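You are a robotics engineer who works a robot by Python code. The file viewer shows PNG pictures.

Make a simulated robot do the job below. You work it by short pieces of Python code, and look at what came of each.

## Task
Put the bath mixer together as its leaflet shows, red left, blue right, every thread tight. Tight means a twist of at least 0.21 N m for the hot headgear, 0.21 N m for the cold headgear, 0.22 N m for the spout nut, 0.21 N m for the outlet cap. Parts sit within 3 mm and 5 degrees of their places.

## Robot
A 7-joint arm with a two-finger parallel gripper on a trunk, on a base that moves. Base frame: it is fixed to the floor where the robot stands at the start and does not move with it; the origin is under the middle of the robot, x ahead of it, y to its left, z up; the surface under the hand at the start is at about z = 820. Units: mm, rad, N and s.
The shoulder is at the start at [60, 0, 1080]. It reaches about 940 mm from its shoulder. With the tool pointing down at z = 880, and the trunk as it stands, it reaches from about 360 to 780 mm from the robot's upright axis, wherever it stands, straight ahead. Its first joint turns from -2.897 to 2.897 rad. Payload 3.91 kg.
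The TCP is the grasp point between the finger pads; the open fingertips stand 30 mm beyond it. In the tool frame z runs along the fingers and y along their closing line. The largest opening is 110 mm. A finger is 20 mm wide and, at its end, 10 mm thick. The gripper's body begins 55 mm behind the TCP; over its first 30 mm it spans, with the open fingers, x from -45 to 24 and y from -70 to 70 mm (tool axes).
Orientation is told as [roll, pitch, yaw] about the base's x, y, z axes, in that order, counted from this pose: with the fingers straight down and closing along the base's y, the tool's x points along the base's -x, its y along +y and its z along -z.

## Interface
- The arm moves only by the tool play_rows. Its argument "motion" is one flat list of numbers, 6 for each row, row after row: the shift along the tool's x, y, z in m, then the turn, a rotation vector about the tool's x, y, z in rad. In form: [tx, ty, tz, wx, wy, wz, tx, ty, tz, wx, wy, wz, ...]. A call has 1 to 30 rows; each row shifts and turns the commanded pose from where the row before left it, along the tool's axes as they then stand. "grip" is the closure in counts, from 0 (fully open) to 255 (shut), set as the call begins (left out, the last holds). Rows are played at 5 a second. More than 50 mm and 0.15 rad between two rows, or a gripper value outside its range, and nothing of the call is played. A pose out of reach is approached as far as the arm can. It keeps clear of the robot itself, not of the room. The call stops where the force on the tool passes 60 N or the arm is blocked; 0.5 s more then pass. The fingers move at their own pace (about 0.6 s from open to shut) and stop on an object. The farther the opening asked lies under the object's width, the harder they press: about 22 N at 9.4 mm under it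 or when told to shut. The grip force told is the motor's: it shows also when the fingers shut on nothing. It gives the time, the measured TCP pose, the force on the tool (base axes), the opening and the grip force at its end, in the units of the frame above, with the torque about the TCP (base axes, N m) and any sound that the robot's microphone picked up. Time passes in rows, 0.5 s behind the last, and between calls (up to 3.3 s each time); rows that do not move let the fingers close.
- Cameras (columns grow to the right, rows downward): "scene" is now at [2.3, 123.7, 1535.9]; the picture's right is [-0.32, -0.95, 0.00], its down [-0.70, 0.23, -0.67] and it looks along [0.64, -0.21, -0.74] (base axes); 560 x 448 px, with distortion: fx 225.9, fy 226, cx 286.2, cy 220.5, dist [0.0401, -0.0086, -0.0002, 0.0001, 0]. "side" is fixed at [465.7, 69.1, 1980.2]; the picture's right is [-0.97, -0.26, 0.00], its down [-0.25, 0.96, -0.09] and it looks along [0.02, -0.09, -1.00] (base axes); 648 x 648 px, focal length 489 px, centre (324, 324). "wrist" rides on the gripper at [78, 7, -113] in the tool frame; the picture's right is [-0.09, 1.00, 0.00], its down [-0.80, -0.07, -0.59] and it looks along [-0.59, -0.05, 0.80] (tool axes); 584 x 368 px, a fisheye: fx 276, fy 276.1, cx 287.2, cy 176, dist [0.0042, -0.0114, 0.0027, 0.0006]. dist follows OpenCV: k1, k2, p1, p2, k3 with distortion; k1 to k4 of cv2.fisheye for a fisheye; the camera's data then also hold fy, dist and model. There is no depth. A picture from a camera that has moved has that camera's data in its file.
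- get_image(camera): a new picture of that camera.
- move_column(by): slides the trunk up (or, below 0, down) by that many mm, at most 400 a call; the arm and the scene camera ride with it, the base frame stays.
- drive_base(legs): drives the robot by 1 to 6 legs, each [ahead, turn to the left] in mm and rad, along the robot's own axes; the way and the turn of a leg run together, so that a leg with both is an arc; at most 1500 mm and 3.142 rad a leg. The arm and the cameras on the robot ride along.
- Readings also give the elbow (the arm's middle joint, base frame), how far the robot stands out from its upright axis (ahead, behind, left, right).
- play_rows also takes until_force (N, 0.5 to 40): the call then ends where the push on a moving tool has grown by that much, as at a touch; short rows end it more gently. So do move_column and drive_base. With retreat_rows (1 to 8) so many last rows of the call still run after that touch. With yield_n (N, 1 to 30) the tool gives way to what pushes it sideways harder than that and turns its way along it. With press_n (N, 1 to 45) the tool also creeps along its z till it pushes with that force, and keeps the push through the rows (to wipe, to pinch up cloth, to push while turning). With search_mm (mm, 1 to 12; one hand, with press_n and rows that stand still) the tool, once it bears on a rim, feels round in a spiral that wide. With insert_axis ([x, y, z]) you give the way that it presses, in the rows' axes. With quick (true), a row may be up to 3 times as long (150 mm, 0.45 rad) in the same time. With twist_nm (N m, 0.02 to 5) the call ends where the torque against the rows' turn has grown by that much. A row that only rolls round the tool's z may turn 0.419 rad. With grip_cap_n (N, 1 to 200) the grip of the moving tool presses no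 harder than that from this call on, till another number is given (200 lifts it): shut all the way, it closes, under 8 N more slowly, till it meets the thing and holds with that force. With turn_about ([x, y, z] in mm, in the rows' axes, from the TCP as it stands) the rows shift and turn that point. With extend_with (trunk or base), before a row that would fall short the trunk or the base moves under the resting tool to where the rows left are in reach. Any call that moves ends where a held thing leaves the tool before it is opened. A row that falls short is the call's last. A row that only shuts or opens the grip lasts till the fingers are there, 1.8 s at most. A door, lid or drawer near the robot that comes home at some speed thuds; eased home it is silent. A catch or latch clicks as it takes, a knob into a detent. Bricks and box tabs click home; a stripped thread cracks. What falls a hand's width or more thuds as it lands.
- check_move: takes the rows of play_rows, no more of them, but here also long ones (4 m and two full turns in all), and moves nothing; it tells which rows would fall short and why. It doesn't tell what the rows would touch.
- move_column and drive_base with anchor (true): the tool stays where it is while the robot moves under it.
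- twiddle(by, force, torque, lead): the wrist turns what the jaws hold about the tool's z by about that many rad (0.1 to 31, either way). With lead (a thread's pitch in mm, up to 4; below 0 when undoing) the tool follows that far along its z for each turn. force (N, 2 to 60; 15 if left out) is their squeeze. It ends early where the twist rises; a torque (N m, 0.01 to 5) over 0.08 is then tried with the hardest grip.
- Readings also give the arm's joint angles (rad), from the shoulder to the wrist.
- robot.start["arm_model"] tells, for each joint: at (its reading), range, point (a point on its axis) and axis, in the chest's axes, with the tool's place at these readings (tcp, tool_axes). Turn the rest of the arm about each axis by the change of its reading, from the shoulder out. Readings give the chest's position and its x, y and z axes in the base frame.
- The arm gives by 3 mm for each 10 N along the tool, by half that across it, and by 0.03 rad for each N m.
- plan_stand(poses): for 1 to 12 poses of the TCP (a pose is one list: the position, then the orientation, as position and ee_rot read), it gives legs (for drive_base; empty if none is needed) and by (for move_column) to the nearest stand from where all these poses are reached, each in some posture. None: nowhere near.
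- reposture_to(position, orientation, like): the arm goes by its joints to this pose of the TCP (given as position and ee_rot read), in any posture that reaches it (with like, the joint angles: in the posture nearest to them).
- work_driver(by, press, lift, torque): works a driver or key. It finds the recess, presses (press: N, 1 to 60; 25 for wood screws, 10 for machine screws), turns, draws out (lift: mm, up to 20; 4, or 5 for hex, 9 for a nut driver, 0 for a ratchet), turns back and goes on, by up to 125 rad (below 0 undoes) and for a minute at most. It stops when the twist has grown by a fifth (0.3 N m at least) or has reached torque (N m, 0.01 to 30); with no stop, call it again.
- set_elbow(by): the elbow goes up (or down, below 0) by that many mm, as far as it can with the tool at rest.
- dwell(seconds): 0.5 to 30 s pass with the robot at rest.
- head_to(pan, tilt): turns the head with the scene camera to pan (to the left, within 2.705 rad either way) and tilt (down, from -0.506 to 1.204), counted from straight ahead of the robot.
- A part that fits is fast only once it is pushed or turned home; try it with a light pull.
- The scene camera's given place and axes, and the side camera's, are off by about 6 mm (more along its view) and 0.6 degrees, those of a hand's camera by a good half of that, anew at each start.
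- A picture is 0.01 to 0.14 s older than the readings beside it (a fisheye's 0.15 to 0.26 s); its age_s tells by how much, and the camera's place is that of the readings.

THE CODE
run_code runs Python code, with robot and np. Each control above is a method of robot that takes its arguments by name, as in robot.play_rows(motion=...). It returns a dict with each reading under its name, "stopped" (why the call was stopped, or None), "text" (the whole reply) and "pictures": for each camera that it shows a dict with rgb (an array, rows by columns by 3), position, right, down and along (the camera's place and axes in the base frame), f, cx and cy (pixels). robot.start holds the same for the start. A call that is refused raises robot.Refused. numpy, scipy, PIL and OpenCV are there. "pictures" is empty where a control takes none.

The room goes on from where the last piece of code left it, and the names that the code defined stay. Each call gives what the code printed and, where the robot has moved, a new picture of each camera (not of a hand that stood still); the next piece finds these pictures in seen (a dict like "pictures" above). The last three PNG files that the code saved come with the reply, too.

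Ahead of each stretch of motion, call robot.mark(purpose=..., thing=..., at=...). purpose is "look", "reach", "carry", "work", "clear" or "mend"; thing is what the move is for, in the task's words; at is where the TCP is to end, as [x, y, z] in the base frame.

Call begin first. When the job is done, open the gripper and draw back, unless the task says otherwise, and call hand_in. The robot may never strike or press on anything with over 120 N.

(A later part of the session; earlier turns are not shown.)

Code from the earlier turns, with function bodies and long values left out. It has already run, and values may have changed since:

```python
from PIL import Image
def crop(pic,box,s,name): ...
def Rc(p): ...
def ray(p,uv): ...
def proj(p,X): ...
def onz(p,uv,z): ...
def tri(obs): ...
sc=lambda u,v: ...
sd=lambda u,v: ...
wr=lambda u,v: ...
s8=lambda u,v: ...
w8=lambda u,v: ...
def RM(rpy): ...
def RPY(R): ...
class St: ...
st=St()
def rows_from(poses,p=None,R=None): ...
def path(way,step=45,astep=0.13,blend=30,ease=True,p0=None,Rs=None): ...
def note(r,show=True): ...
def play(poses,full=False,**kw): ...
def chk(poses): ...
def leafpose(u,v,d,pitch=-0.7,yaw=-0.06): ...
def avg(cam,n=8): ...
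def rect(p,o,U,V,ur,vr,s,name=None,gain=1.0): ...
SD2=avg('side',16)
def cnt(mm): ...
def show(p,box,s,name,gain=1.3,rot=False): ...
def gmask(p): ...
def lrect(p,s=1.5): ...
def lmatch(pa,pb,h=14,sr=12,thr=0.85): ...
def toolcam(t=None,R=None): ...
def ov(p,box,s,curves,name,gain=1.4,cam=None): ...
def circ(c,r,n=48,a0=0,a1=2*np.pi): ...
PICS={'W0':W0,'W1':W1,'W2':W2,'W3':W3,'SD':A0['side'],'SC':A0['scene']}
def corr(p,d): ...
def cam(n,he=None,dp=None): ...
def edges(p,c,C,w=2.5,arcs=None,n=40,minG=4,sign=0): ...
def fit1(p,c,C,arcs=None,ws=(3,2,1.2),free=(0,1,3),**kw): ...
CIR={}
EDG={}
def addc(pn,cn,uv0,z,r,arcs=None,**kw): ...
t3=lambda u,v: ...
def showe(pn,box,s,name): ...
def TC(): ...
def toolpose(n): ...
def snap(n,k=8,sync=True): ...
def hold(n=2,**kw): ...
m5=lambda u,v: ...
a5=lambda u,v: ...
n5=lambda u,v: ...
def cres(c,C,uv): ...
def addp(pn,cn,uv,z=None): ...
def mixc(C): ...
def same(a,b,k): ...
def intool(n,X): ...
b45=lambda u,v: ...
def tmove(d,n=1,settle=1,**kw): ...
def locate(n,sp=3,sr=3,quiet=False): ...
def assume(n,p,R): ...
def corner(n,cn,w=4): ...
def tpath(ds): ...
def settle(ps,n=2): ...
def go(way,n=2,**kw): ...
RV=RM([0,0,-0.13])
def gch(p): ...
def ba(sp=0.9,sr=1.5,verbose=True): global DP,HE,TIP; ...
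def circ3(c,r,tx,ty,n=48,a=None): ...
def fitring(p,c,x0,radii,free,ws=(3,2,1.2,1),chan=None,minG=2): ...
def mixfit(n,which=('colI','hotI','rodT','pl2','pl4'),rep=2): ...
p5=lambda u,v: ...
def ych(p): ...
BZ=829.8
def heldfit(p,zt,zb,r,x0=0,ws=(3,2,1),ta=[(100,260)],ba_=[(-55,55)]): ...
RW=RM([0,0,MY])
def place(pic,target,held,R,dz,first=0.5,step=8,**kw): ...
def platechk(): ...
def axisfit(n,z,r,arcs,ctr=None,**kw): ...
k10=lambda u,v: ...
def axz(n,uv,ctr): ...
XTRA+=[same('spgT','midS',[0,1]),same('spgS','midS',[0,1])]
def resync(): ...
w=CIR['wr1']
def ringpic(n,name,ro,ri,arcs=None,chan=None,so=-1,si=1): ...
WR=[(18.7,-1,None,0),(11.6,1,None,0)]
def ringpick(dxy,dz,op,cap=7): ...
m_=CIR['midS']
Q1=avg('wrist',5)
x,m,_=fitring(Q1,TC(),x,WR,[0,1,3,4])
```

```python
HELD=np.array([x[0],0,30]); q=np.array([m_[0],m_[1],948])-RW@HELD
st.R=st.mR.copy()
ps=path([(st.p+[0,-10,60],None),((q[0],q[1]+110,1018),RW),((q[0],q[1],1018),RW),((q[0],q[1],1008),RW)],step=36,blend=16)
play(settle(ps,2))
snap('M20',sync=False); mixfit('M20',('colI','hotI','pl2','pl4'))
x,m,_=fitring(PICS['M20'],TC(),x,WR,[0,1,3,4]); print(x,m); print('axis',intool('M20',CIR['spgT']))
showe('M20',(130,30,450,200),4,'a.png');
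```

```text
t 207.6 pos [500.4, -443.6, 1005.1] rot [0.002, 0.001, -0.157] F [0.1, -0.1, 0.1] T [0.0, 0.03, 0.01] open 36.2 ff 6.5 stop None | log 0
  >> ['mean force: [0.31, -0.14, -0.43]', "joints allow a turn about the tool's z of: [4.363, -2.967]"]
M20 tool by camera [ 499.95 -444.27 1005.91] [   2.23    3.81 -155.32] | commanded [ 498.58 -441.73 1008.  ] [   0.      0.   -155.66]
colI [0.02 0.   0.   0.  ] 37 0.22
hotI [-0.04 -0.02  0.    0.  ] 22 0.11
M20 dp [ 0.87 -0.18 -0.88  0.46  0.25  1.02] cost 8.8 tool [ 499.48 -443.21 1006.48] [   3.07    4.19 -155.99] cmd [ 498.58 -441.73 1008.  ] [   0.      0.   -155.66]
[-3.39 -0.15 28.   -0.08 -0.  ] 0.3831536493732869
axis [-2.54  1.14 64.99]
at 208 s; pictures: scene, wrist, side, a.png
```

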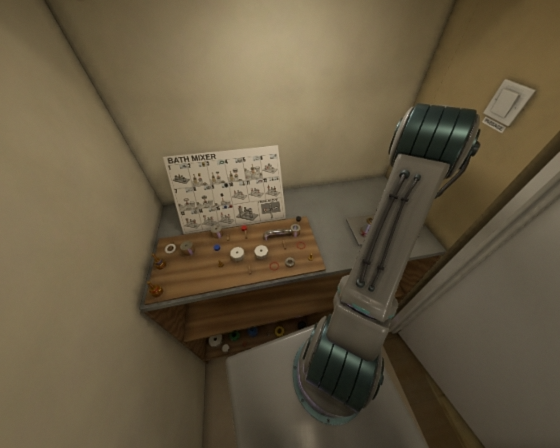

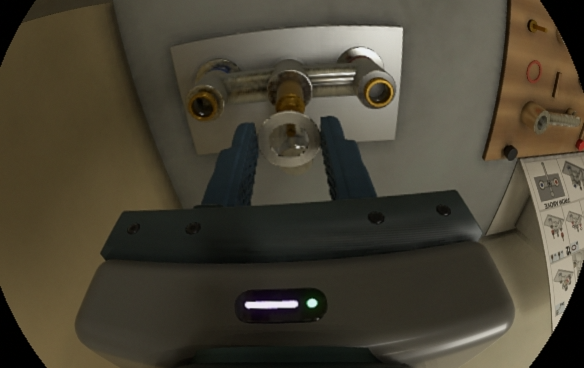

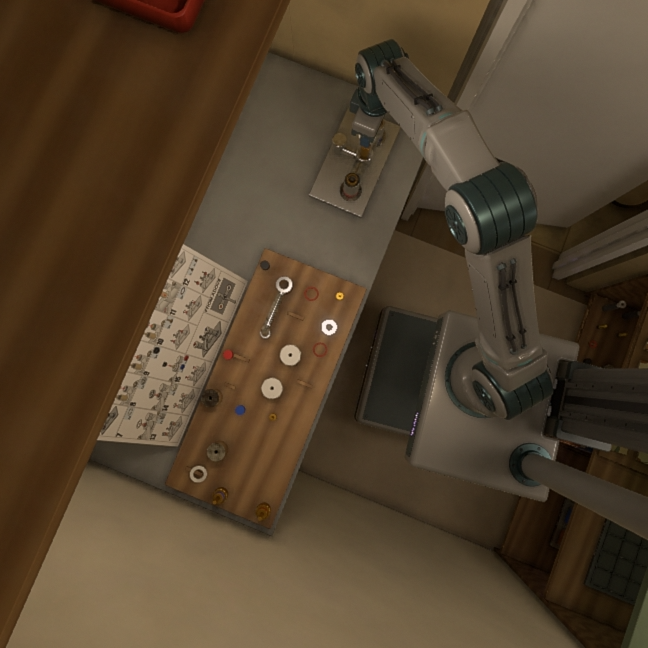

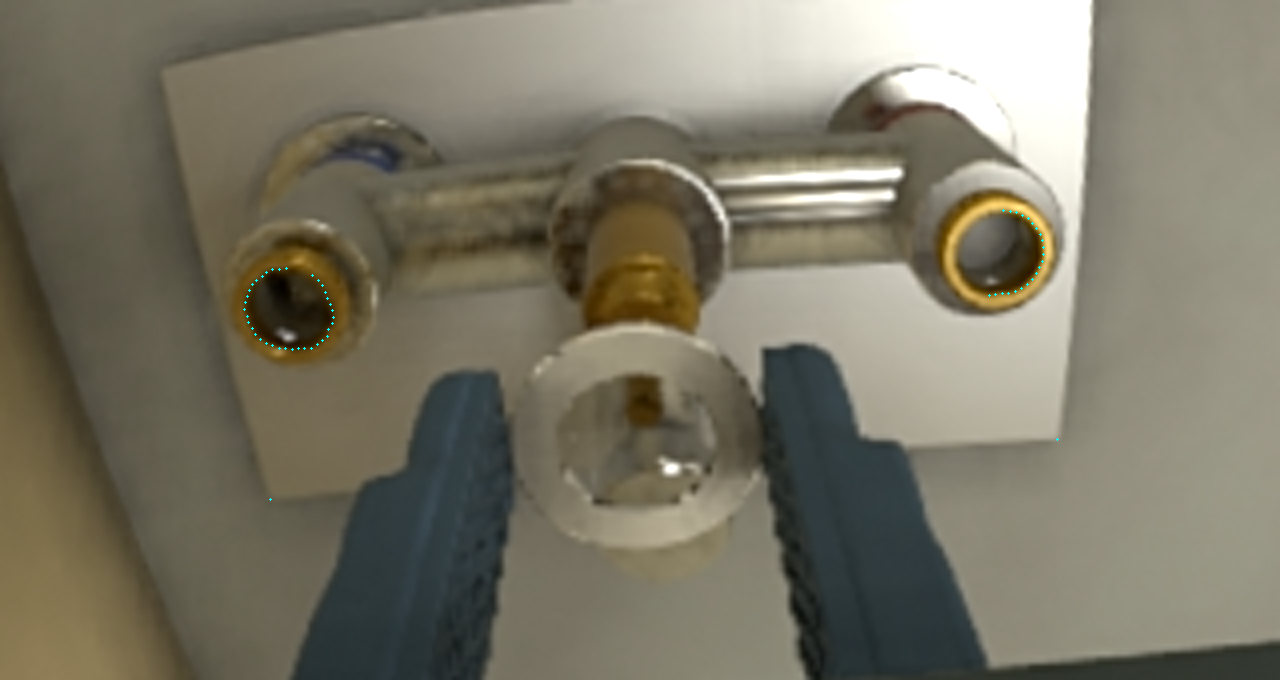

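```python
HELD=np.array([-3.35,0,30])
place('M20',np.r_[CIR['midS'][:2],930],HELD,RW,3,first=0.4,step=18)
snap('M21',sync=False); mixfit('M21',('colI','hotI','pl2','pl4')); print('axis',intool('M21',np.r_[CIR['midS'][:2],930]))
showe('M21',(130,30,450,200),4,'a.png');
```

```text
t 208.9 pos [497.7, -443.0, 962.5] rot [-0.001, -0.008, -0.157] F [-1.1, 0.5, -0.2] T [-0.03, 0.04, 0.0] open 36.2 ff 6.2 stop None | log 0
  >> ['mean force: [0.24, 0.15, -0.19]', "joints allow a turn about the tool's z of: [4.363, -2.967]"]
M21 tool by camera [ 497.16 -442.64  964.05] [  -1.47   -5.17 -156.66] | commanded [ 498.6  -441.73  963.  ] [   0.      0.   -155.66]
colI [ 0.03 -0.01  0.    0.  ] 37 0.28
hotI [-0.    0.01  0.    0.  ] 22 0.13
M21 dp [ 0.5  -0.07  0.56  0.29 -0.41  0.61] cost 10.8 tool [ 497.5  -442.26  963.54] [  -1.4    -4.88 -157.39] cmd [ 498.6  -441.73  963.  ] [   0.      0.   -155.66]
axis [-4.19  0.75 33.56]
at 209 s; pictures: scene, wrist, side, a.png
```

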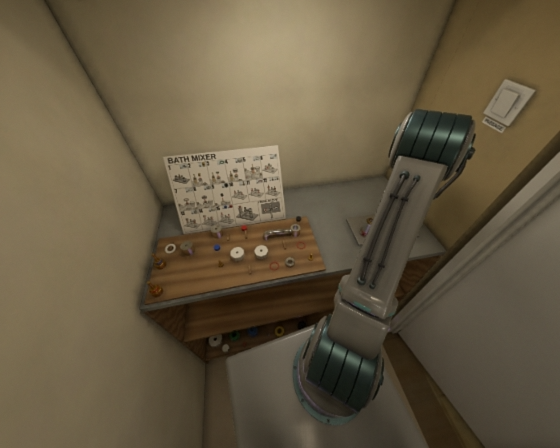

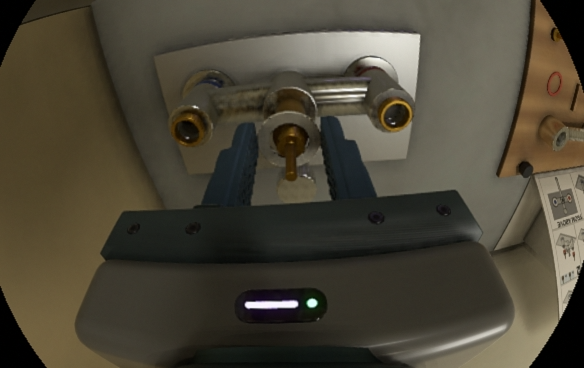

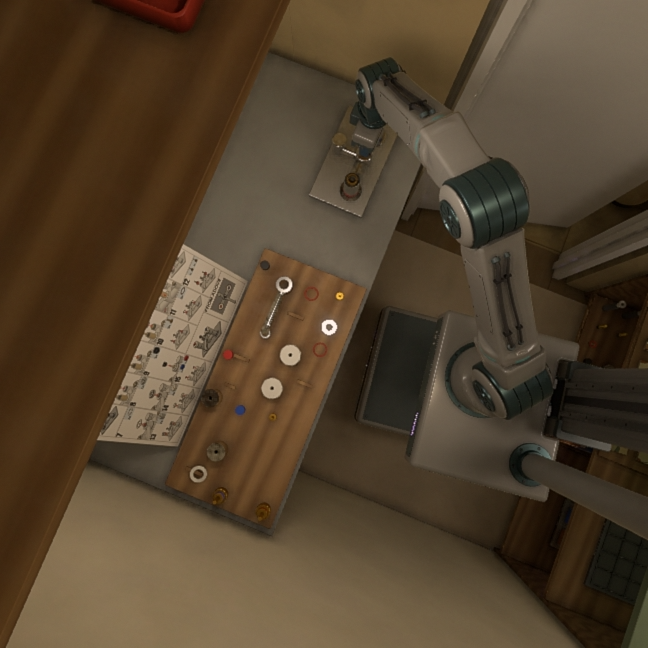

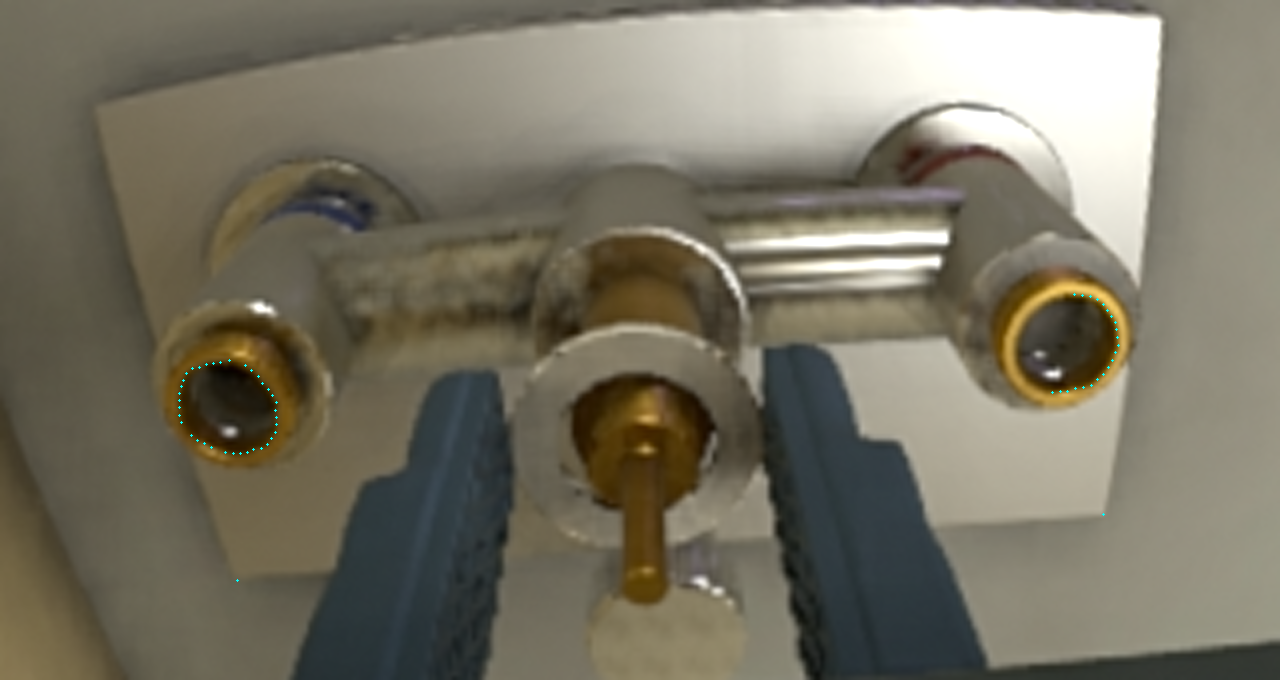

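```python
def vpath(dxy,dzs):
    """tool-frame side step in the first row, then straight down in the room's z"""
    q=st.p+st.R@np.array([dxy[0],dxy[1],0.]); out=[]
    for d in dzs: q=q+[0,0,-d]; out.append((q.copy(),st.R.copy()))
    return out
st.p,st.R=toolpose('M21')
play(vpath((-0.7,0.6),[1,2,3,5,5,5,5,5,4,3,2,2,2,2]),until_force=3)
snap('M22',sync=False); mixfit('M22',('colI','hotI','pl2','pl4')); print('axis',intool('M22',CIR['midS']))
show(PICS['M22'],(215,80,365,200),6,'a.png',1.6);
```

```text
t 212.3 pos [498.2, -441.7, 922.7] rot [-0.001, -0.008, -0.157] F [-0.1, 0.5, 1.0] T [0.04, -0.01, 0.0] open 36.4 ff 5.7 stop stopped in row 14: the force on the tool changed by as much as was asked; the commanded pose now lies on the row's line, as far along as the tool got | log 0
  >> ["joints allow a turn about the tool's z of: [4.363, -2.967]", "stopped in row 14: the force on the tool changed by as much as was asked; the commanded pose now lies on the row's line, as far along as the tool got"]
M22 tool by camera [ 499.01 -441.81  923.35] [   0.41   -5.28 -156.4 ] | commanded [ 498.2 -441.7  922.7] [  -1.   -8. -157.]
colI [0.06 0.01 0.   0.  ] 38 0.25
hotI [0.07 0.02 0.   0.  ] 20 0.11
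M22 dp [-0.23 -1.46  0.2   0.06  0.27 -0.29] cost 12.4 tool [ 497.94 -441.74  922.31] [   0.46   -5.22 -156.01] cmd [ 498.2 -441.7  922.7] [  -1.   -8. -157.]
axis [-3.85  0.1  29.52]
at 212 s; pictures: scene, wrist, side, a.png
```

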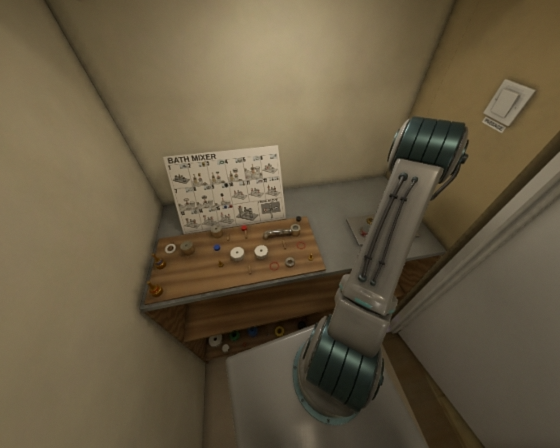

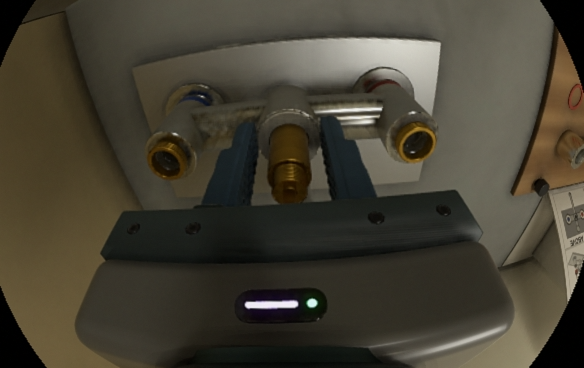

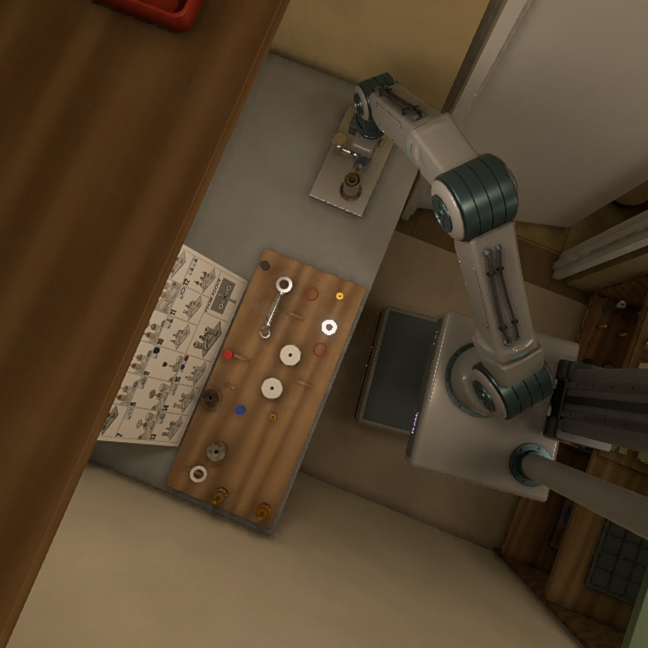

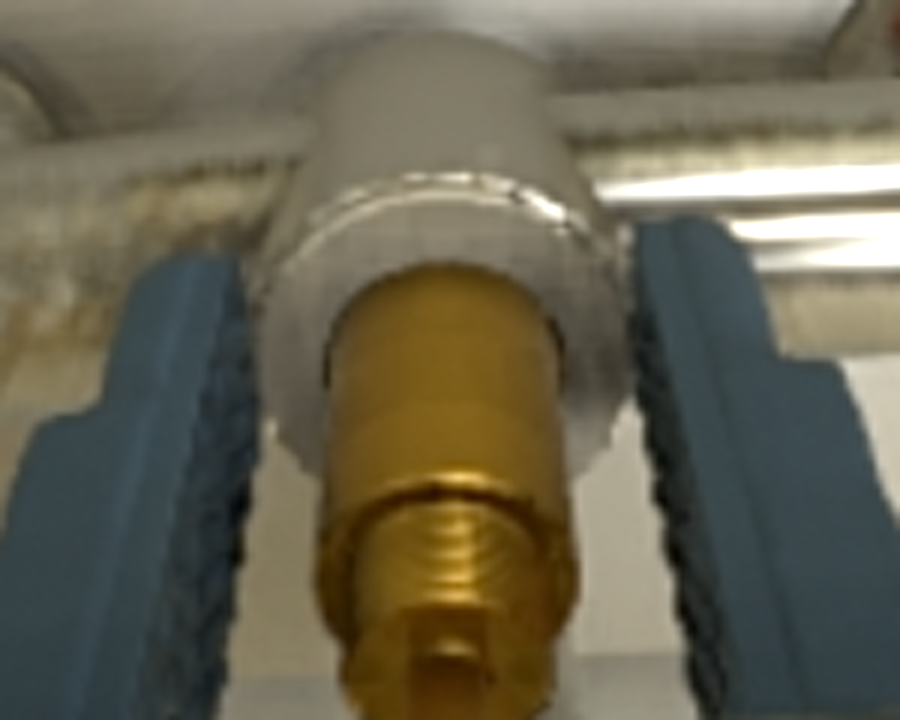

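```python
hb=CIR['hub']; print(hb)
for n in('P1','P2','W0','SD','M1'):
    print(n,fitring(PICS[n],cam(n),np.r_[hb[:3],0,0],[(hb[3],0,None,0)],[0,1,3,4],ws=(1.5,1),minG=3))
Image.fromarray(np.vstack([show(PICS['P2'],(40,0,380,125),4.5,None,1.6),show(PICS['W4'],(0,55,170,165),9,None,1.6)[:800]])).save('a.png')
crop(SD2,(250,270,305,345),12,'b.png')
```

```text
[ 606.18 -100.79  863.33   18.38]
P1 (array([ 606.13, -100.81,  863.33,    0.  ,   -0.  ]), 0.10940324042751721, [35])
P2 (array([ 606.22, -100.78,  863.33,   -0.  ,    0.  ]), 0.07995590259001878, [34])
W0 (array([ 606.22, -100.76,  863.33,   -0.01,   -0.04]), 0.11306821212471835, [40])
SD (array([ 606.01, -100.61,  863.33,   -0.15,   -0.12]), 0.13083944246244317, [40])
M1 (array([ 606.22, -100.83,  863.33,   -0.  ,    0.  ]), 0.19685166273583063, [33])
at 212 s; pictures: a.png, b.png
```

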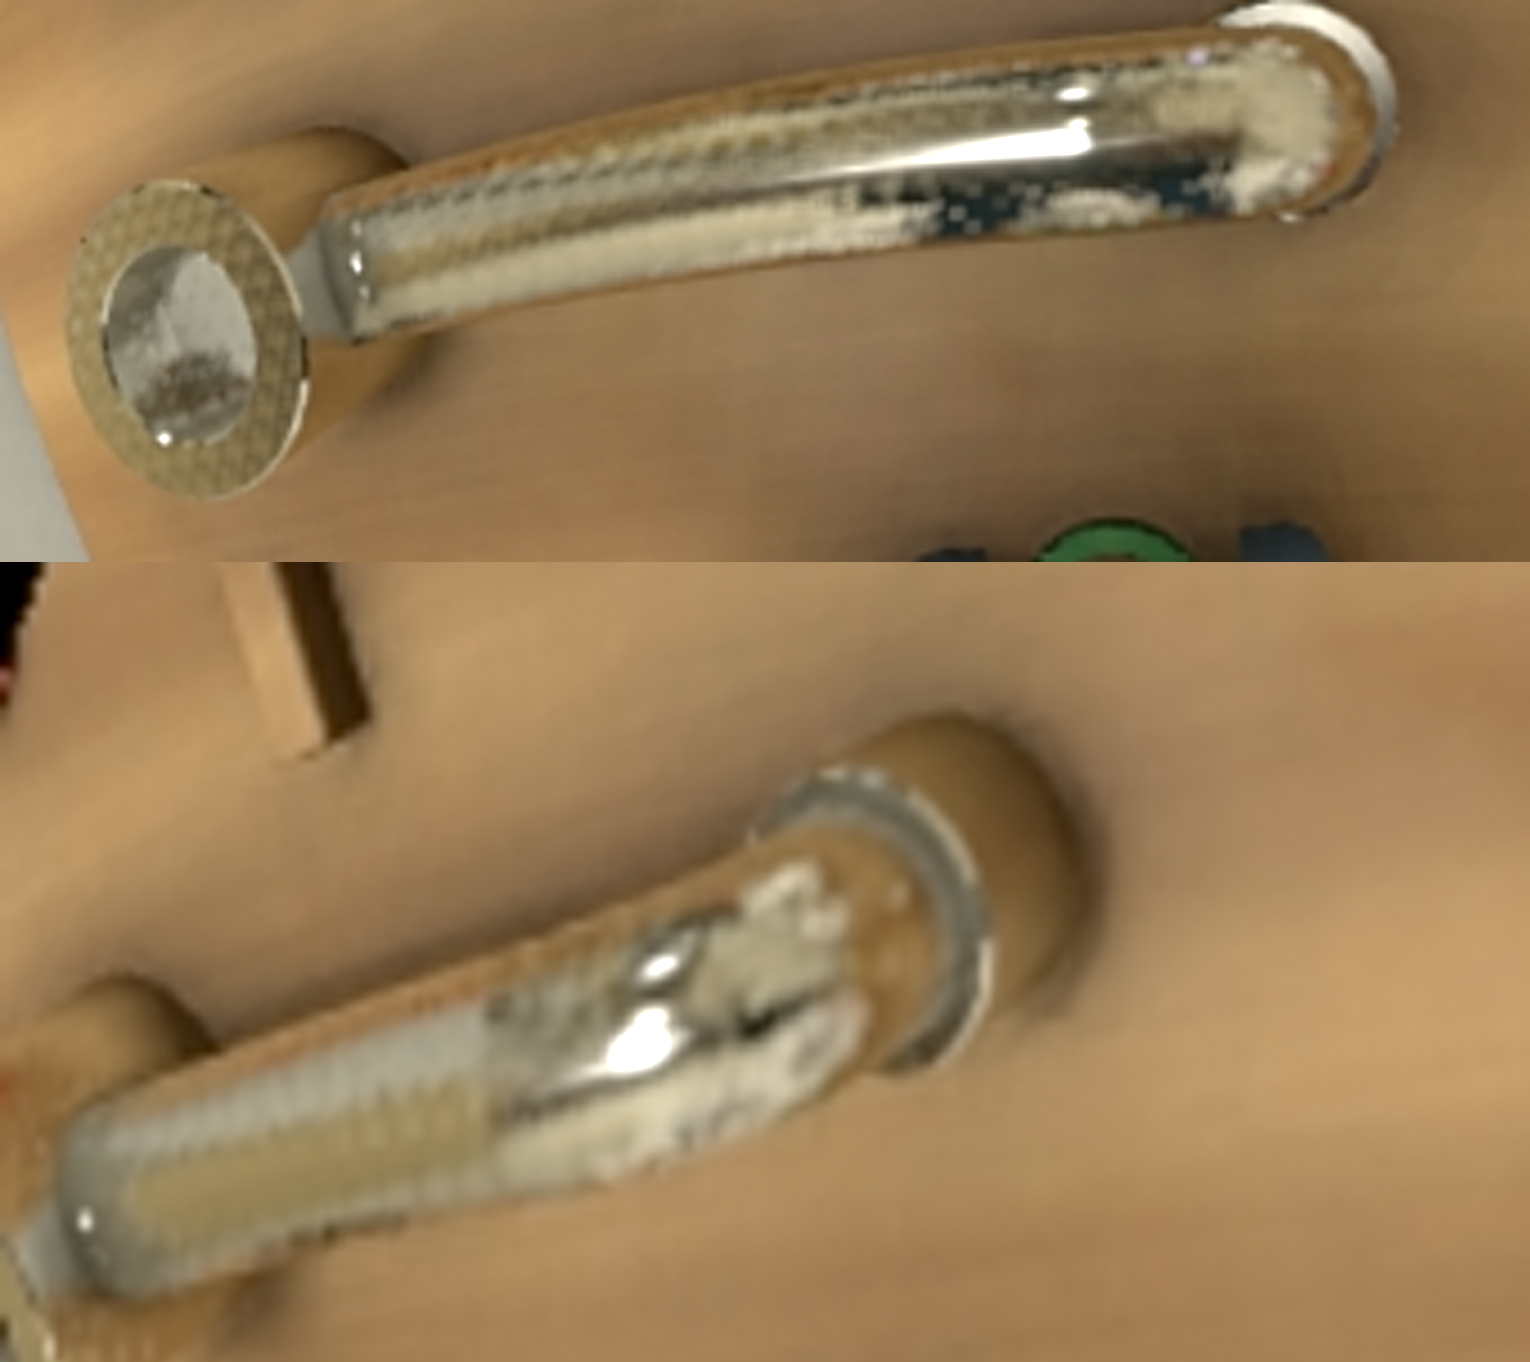

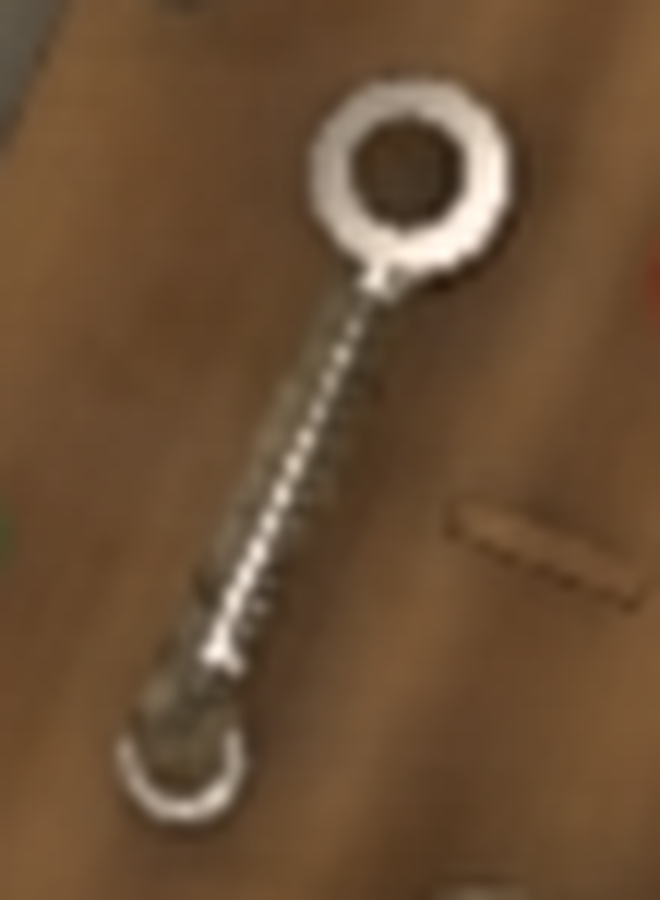

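```python
X,e=tri([(cam('W4'),(94.4,94.3)),(cam('P2'),(325,24)),(cam('SD'),(264.7,332.9))]); print(X,e)
for n in('W4','P2','P1'):
    C,uv,m=fit1(PICS[n],cam(n),np.r_[X,11.5],[(30,190)],ws=(2,1)); print(C,m)
NZ=X; hb=CIR['hub']; d=NZ[:2]-hb[:2]; ang=np.arctan2(d[1],d[0]); print(np.linalg.norm(d),ang)
RS=RM([0,0,ang-np.pi]); print(RS[:,0],RPY(RS))
robot.mark(purpose='clear',thing='white washer',at=[498,-442,1010])
resync()
play(vpath((0,0),[0,8,25]),grip=cnt(50),grip_cap_n=200)
robot.mark(purpose='reach',thing='spout',at=[float(hb[0]),float(hb[1]),866.])
go([((st.p[0],st.p[1],1025),None),((590,-170,965),RS),((hb[0],hb[1],905),RS)],blend=25,n=3)
snap('P7',sync=False)
addc('P7','hub',None,0,0,ws=(6,3,1.5,1))
showe('P7',(150,0,450,200),4,'a.png');
```

```text
[621.55  18.68 843.9 ] [0.3, 0.4, 0.3]
[620.98  20.78 843.9   10.41] 0.18438475975788104
[621.98  18.31 843.9   11.77] 0.23560868119328304
[621.56  18.08 843.9   11.78] 0.09440204412910017
120.45684750845709 1.4428236848728655
[0.13 0.99 0.  ] [ 0.   0.  -1.7]
t 213.6 pos [500.0, -442.4, 914.0] rot [-0.018, -0.029, -0.157] F [-0.5, 2.9, 51.9] T [-0.07, -0.18, 0.04] open 50.2 ff 0.1 stop None | log 0
  >> ["joints allow a turn about the tool's z of: [4.363, -2.967]"]
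t 217.9 pos [606.6, -101.2, 902.7] rot [-0.01, -0.004, -1.699] F [-0.3, 0.7, -0.1] T [0.0, 0.02, -0.02] open 50.2 ff 0.2 stop None | log 0
  >> ['mean force: [0.13, 0.43, -0.1]', "joints allow a turn about the tool's z of: [2.443, -5.411]"]
P7 tool by camera [ 605.34 -101.75  902.97] [   -7.96    -2.24 -1699.93] | commanded [ 606.18 -100.79  905.  ] [    0.       0.   -1698.77]
P7 hub [ 604.08 -102.57  863.33   18.51] 31 0.29
at 218 s; pictures: scene, wrist, side, a.png
```

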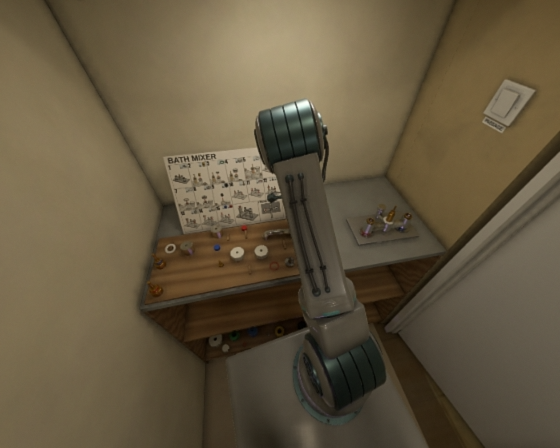

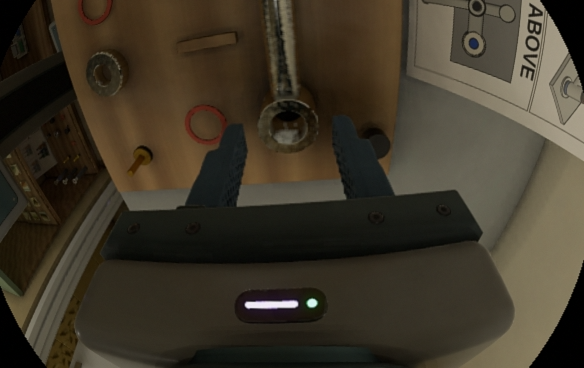

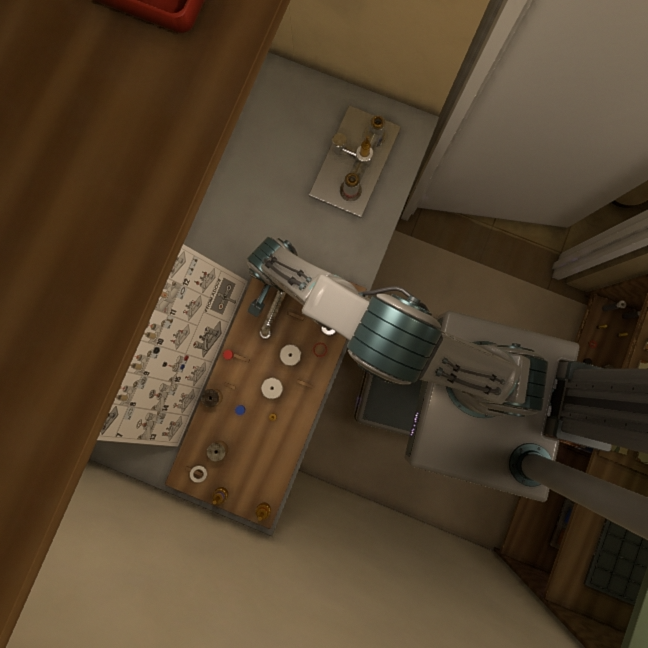

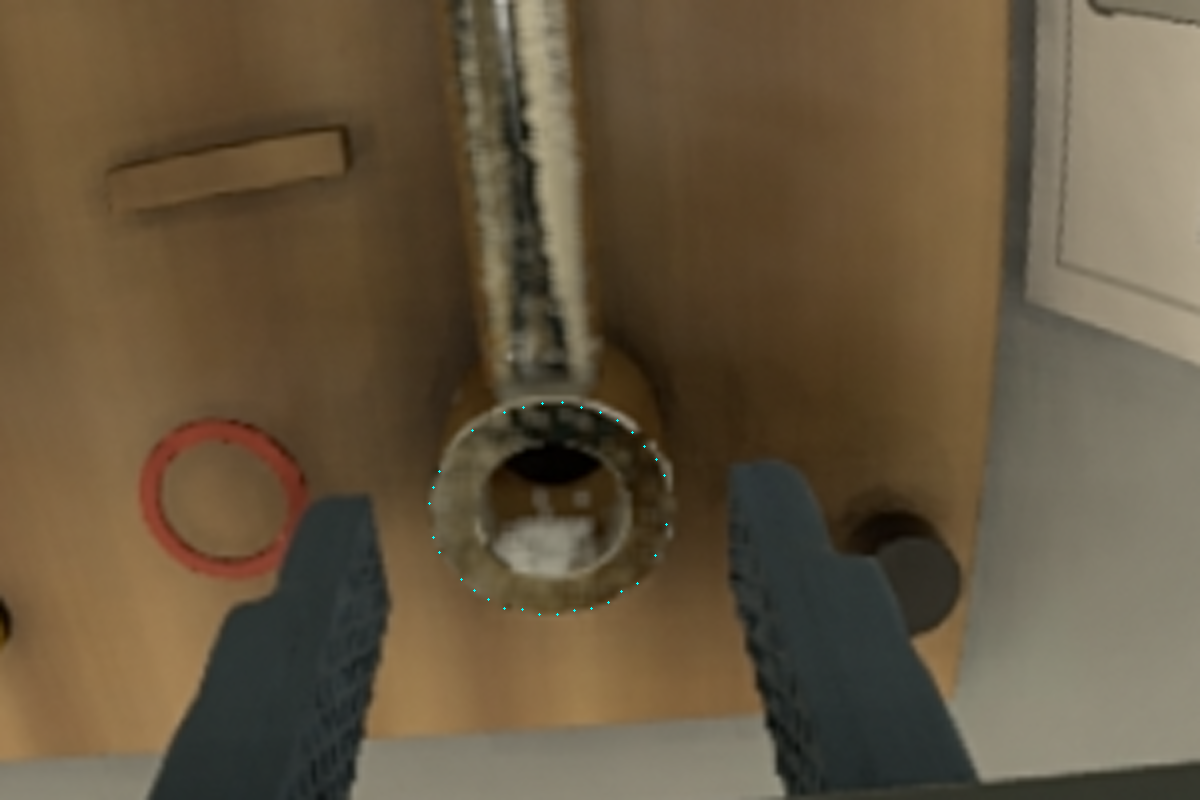

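```python
SD5=platechk()
crop(SD5,(300,100,410,225),7,'a.png')
def rch(p):
    a=p['f32']; q=dict(p); g=a[...,0]-1.55*a[...,1]; q['f32']=np.stack([g,g,g],2); return q
addc('P7','hub',None,0,0,[(-180,10)],ws=(3,1.5,1))
C,uv,m=fit1(rch(PICS['P7']),cam('P7'),np.r_[CIR['rr1'][:2],831.6,17.3],[(60,290)],ws=(6,3,1.5,1),sign=-1); EDG['P7','rr1']=uv; print(C,m)
addc('P7','blk',None,0,0,[(-90,10)],ws=(4,2,1))
XTRA.append((lambda C:np.r_[C['rr1'][2]-BZ-2.0]/0.5,['rr1']))
addc('P7','nut',None,0,0,ws=(4,2,1))
for k in [('P6','wr1'),('SD','rr1'),('W0','rr1')]: EDG.pop(k,None)
ba(verbose=['P7','hub','rr1','nut','blk'])
print(intool('P7',CIR['hub']),intool('P7',NZ))
showe('P7',(60,30,420,200),4,'b.png');
```

```text
plate [array([308.14, 194.09], dtype=float32), array([360.13, 216.59], dtype=float32)] was 308.11 193.88 / 360.14 216.59
P7 hub [ 604.62 -101.72  863.33   19.28] 17 0.28
[ 539.79 -101.25  831.6    17.27] 0.11312433850723408
P7 blk [ 663.62 -139.29  846.3    10.44] 12 0.04
P7 nut [477.88 -33.84 842.59  16.88] 40 0.2
HE [-0.3   4.44  0.19 -1.35 -1.06 -2.01] sd [0.19 0.27 0.41 1.05 0.85 0.9 ] tip [ 9.59 29.9   0.9 ] cam in tool [  76.06    6.51 -114.36]
P7 [ 0.51 -1.12 -0.47 -0.15  2.48  0.6 ]
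hub [ 605.96 -101.2   863.54   18.46] [0.37 0.37 0.5  0.06]
rr1 [ 541.34 -100.06  831.8    17.22] [0.59 0.49 0.5  0.14]
blk [ 664.53 -137.72  846.54   10.95] [0.39 0.37 0.48 0.08]
nut [480.   -32.99 843.25  16.95] [0.43 0.42 0.64 0.08]
bad [(('SD', 'nut'), 5.1), (('M1', 'midS'), 4.7), (('M2', 'midS'), 4.0), (('M3', 'rodT'), 4.3), (('M4', 'rodT'), 4.6), (('P7', 'hub'), 7.3)]
[-0.35 -0.19 39.14] [120.58   0.06  58.47]
at 218 s; pictures: a.png, b.png
```

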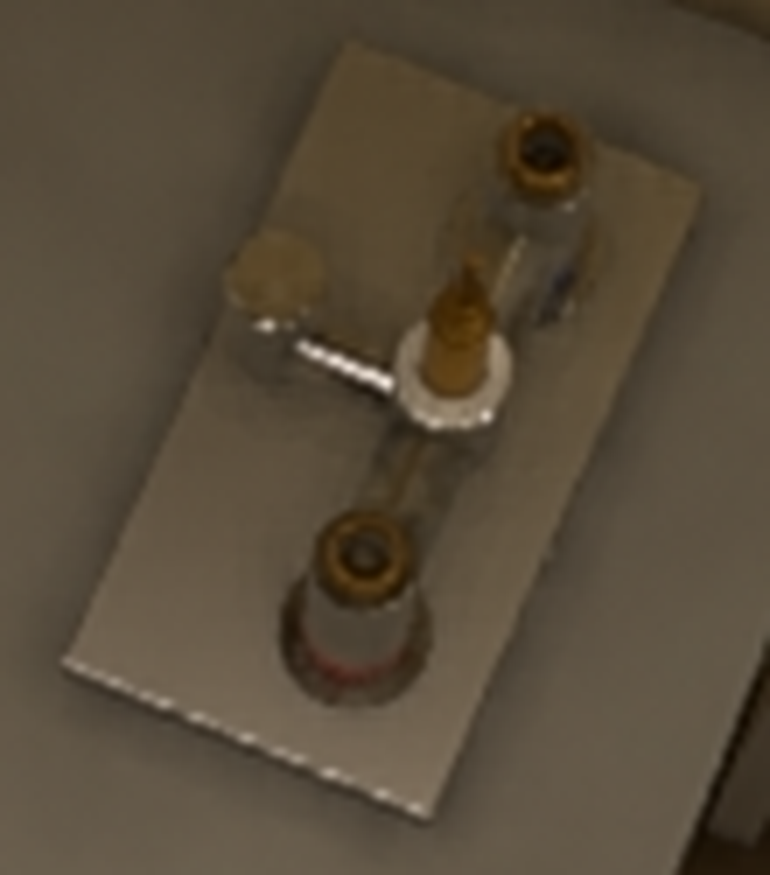

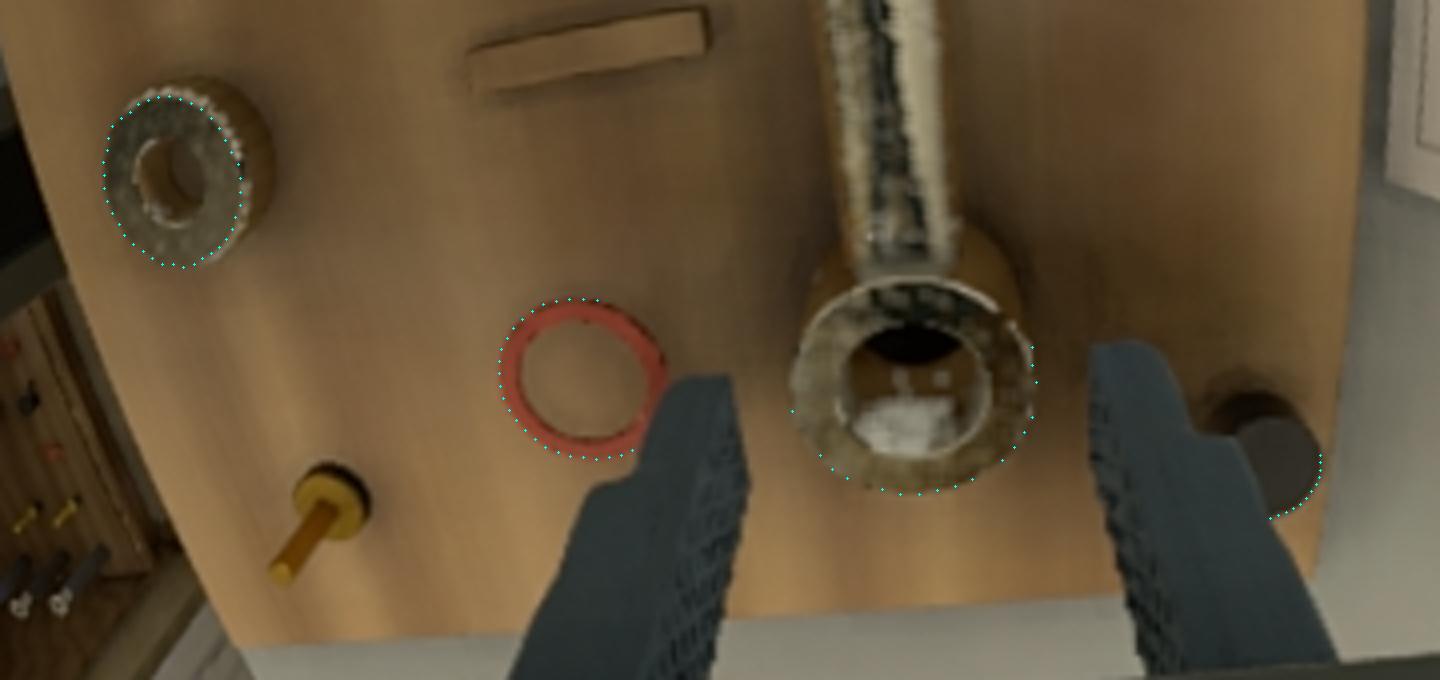

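```python
EDG.pop(('P7','hub'))
def up(ds): return vpath((0,0),[-d for d in ds])
place('P7',np.r_[CIR['hub'][:2],BZ],np.array([0,0,36.]),RS,0,first=0.4,step=18,n=1,grip=cnt(46))
hold(2,grip=255)
snap('G5',sync=False); zb=st.mp[2]-BZ-0.3
def hubfit(p,x0):
    o=fitring(p,TC(),x0,[(18.5,0,[(-60,60),(120,240)],0),(11.2,0,None,0)],[0,1,3,4],ws=(2.5,1.5,1),minG=3); print('hub top in tool',o); return o[0]
xh=hubfit(PICS['G5'],[0,0,zb-33.5,0,0])
ov(PICS['G5'],(215,60,365,205),6,[circ3(xh[:3],r,xh[3],xh[4]) for r in(18.5,11.2)]+[circ([xh[0],xh[1],zb],18.5)],'a.png',1.7,TC());
```

```text
t 219.1 pos [604.7, -99.4, 866.1] rot [0.001, -0.006, -1.699] F [0.8, -0.3, -0.2] T [-0.02, 0.01, 0.01] open 46.4 ff 0.0 stop None | log 0
  >> ["joints allow a turn about the tool's z of: [2.443, -5.411]"]
t 219.9 pos [604.7, -99.4, 865.7] rot [0.001, -0.006, -1.699] F [-0.2, -0.1, 0.6] T [-0.1, 0.02, 0.03] open 37.6 ff 22.5 stop None | log 0
  >> ['mean force: [-0.02, -0.07, 0.2]', "joints allow a turn about the tool's z of: [2.443, -5.411]"]
G5 tool by camera [ 605.19 -101.02  865.44] [    1.73    -4.08 -1698.69] | commanded [ 605.96 -101.2   865.8 ] [    0.       0.   -1698.77]
hub top in tool (array([ 0.26, -0.23,  2.1 , -0.03,  0.03]), 0.31561523673817893, [25, 30])
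at 220 s; pictures: scene, wrist, side, a.png
```

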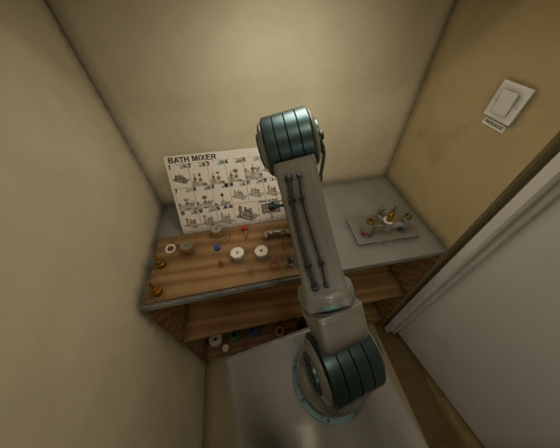

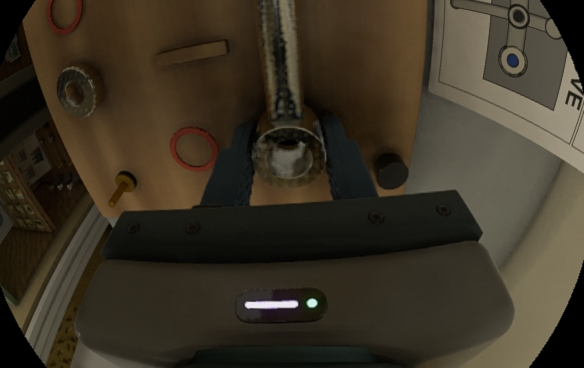

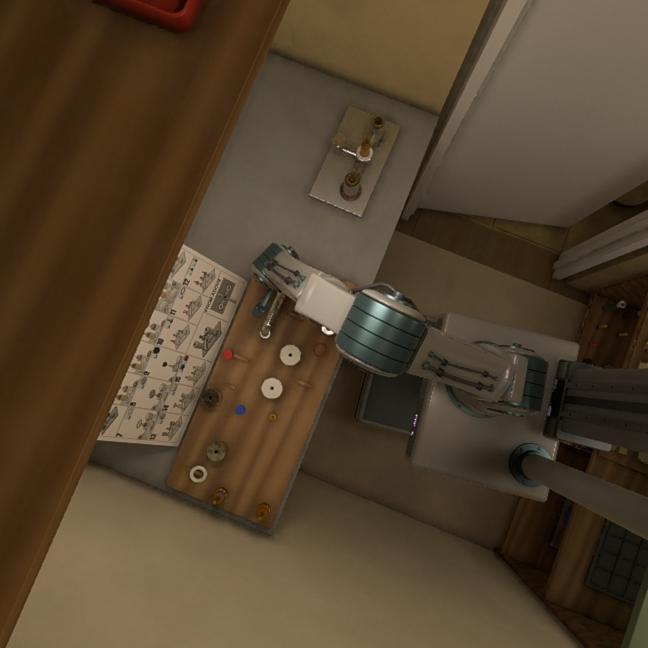

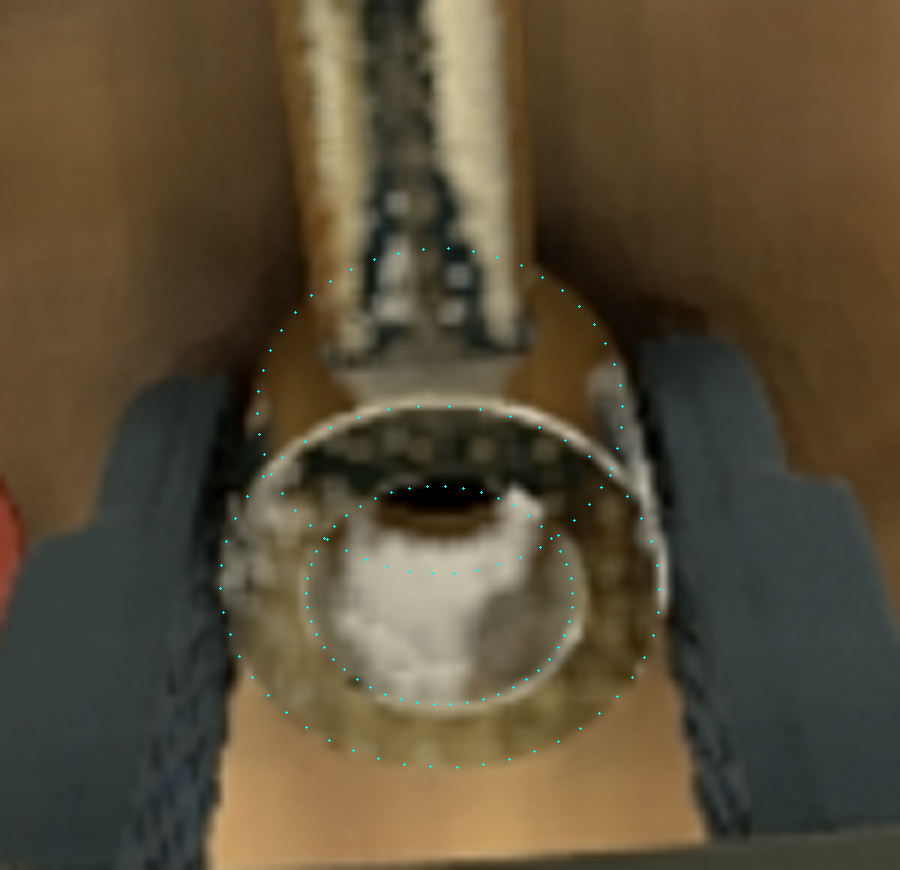

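```python
HELD=np.array([0.25,0,35.6]); q=np.array([m_[0],m_[1],976])-RW@HELD
st.R=st.mR.copy()
robot.mark(purpose='carry',thing='spout',at=[float(q[0]),float(q[1]),930.])
ps=path([(st.p+[0,0,70],None),((q[0]+5,q[1]+70,1024),RW),((q[0],q[1],1024),RW),(q,RW)],step=36,blend=16)
play(settle(ps,3))
snap('M23',sync=False); mixfit('M23',('colI','hotI','pl2','pl4'))
xh2=hubfit(PICS['M23'],xh); print('axis',intool('M23',CIR['spgT']))
Image.fromarray(np.hstack([show(PICS['G5'],(235,0,345,205),4,None,1.6),showe('M23',(150,0,430,205),4,None)])).save('a.png')
```

```text
t 224.3 pos [503.0, -443.1, 1010.1] rot [0.007, 0.0, -0.16] F [0.5, 0.5, -0.9] T [-0.03, -0.09, 0.01] open 37.6 ff 22.3 stop None | log 0
  >> ['mean force: [0.24, -0.07, -1.62]', "joints allow a turn about the tool's z of: [4.363, -2.967]"]
M23 tool by camera [ 502.31 -443.54 1010.98] [   6.25   -1.13 -158.3 ] | commanded [ 502.16 -442.29 1011.6 ] [   0.      0.   -155.66]
colI [-0.06  0.09  0.    0.  ] 34 0.2
hotI [-0.03 -0.    0.    0.  ] 22 0.12
M23 dp [ 0.22 -0.34  0.21  0.05 -0.01  0.22] cost 5.2 tool [ 502.22 -443.29 1010.61] [   6.38   -1.09 -158.48] cmd [ 502.16 -442.29 1011.6 ] [   0.      0.   -155.66]
hub top in tool (array([ 0.47,  0.5 ,  2.1 ,  0.07, -0.  ]), 0.23676531116568647, [23, 22])
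axis [ 0.57  0.36 68.86]
at 224 s; pictures: scene, wrist, side, a.png
```

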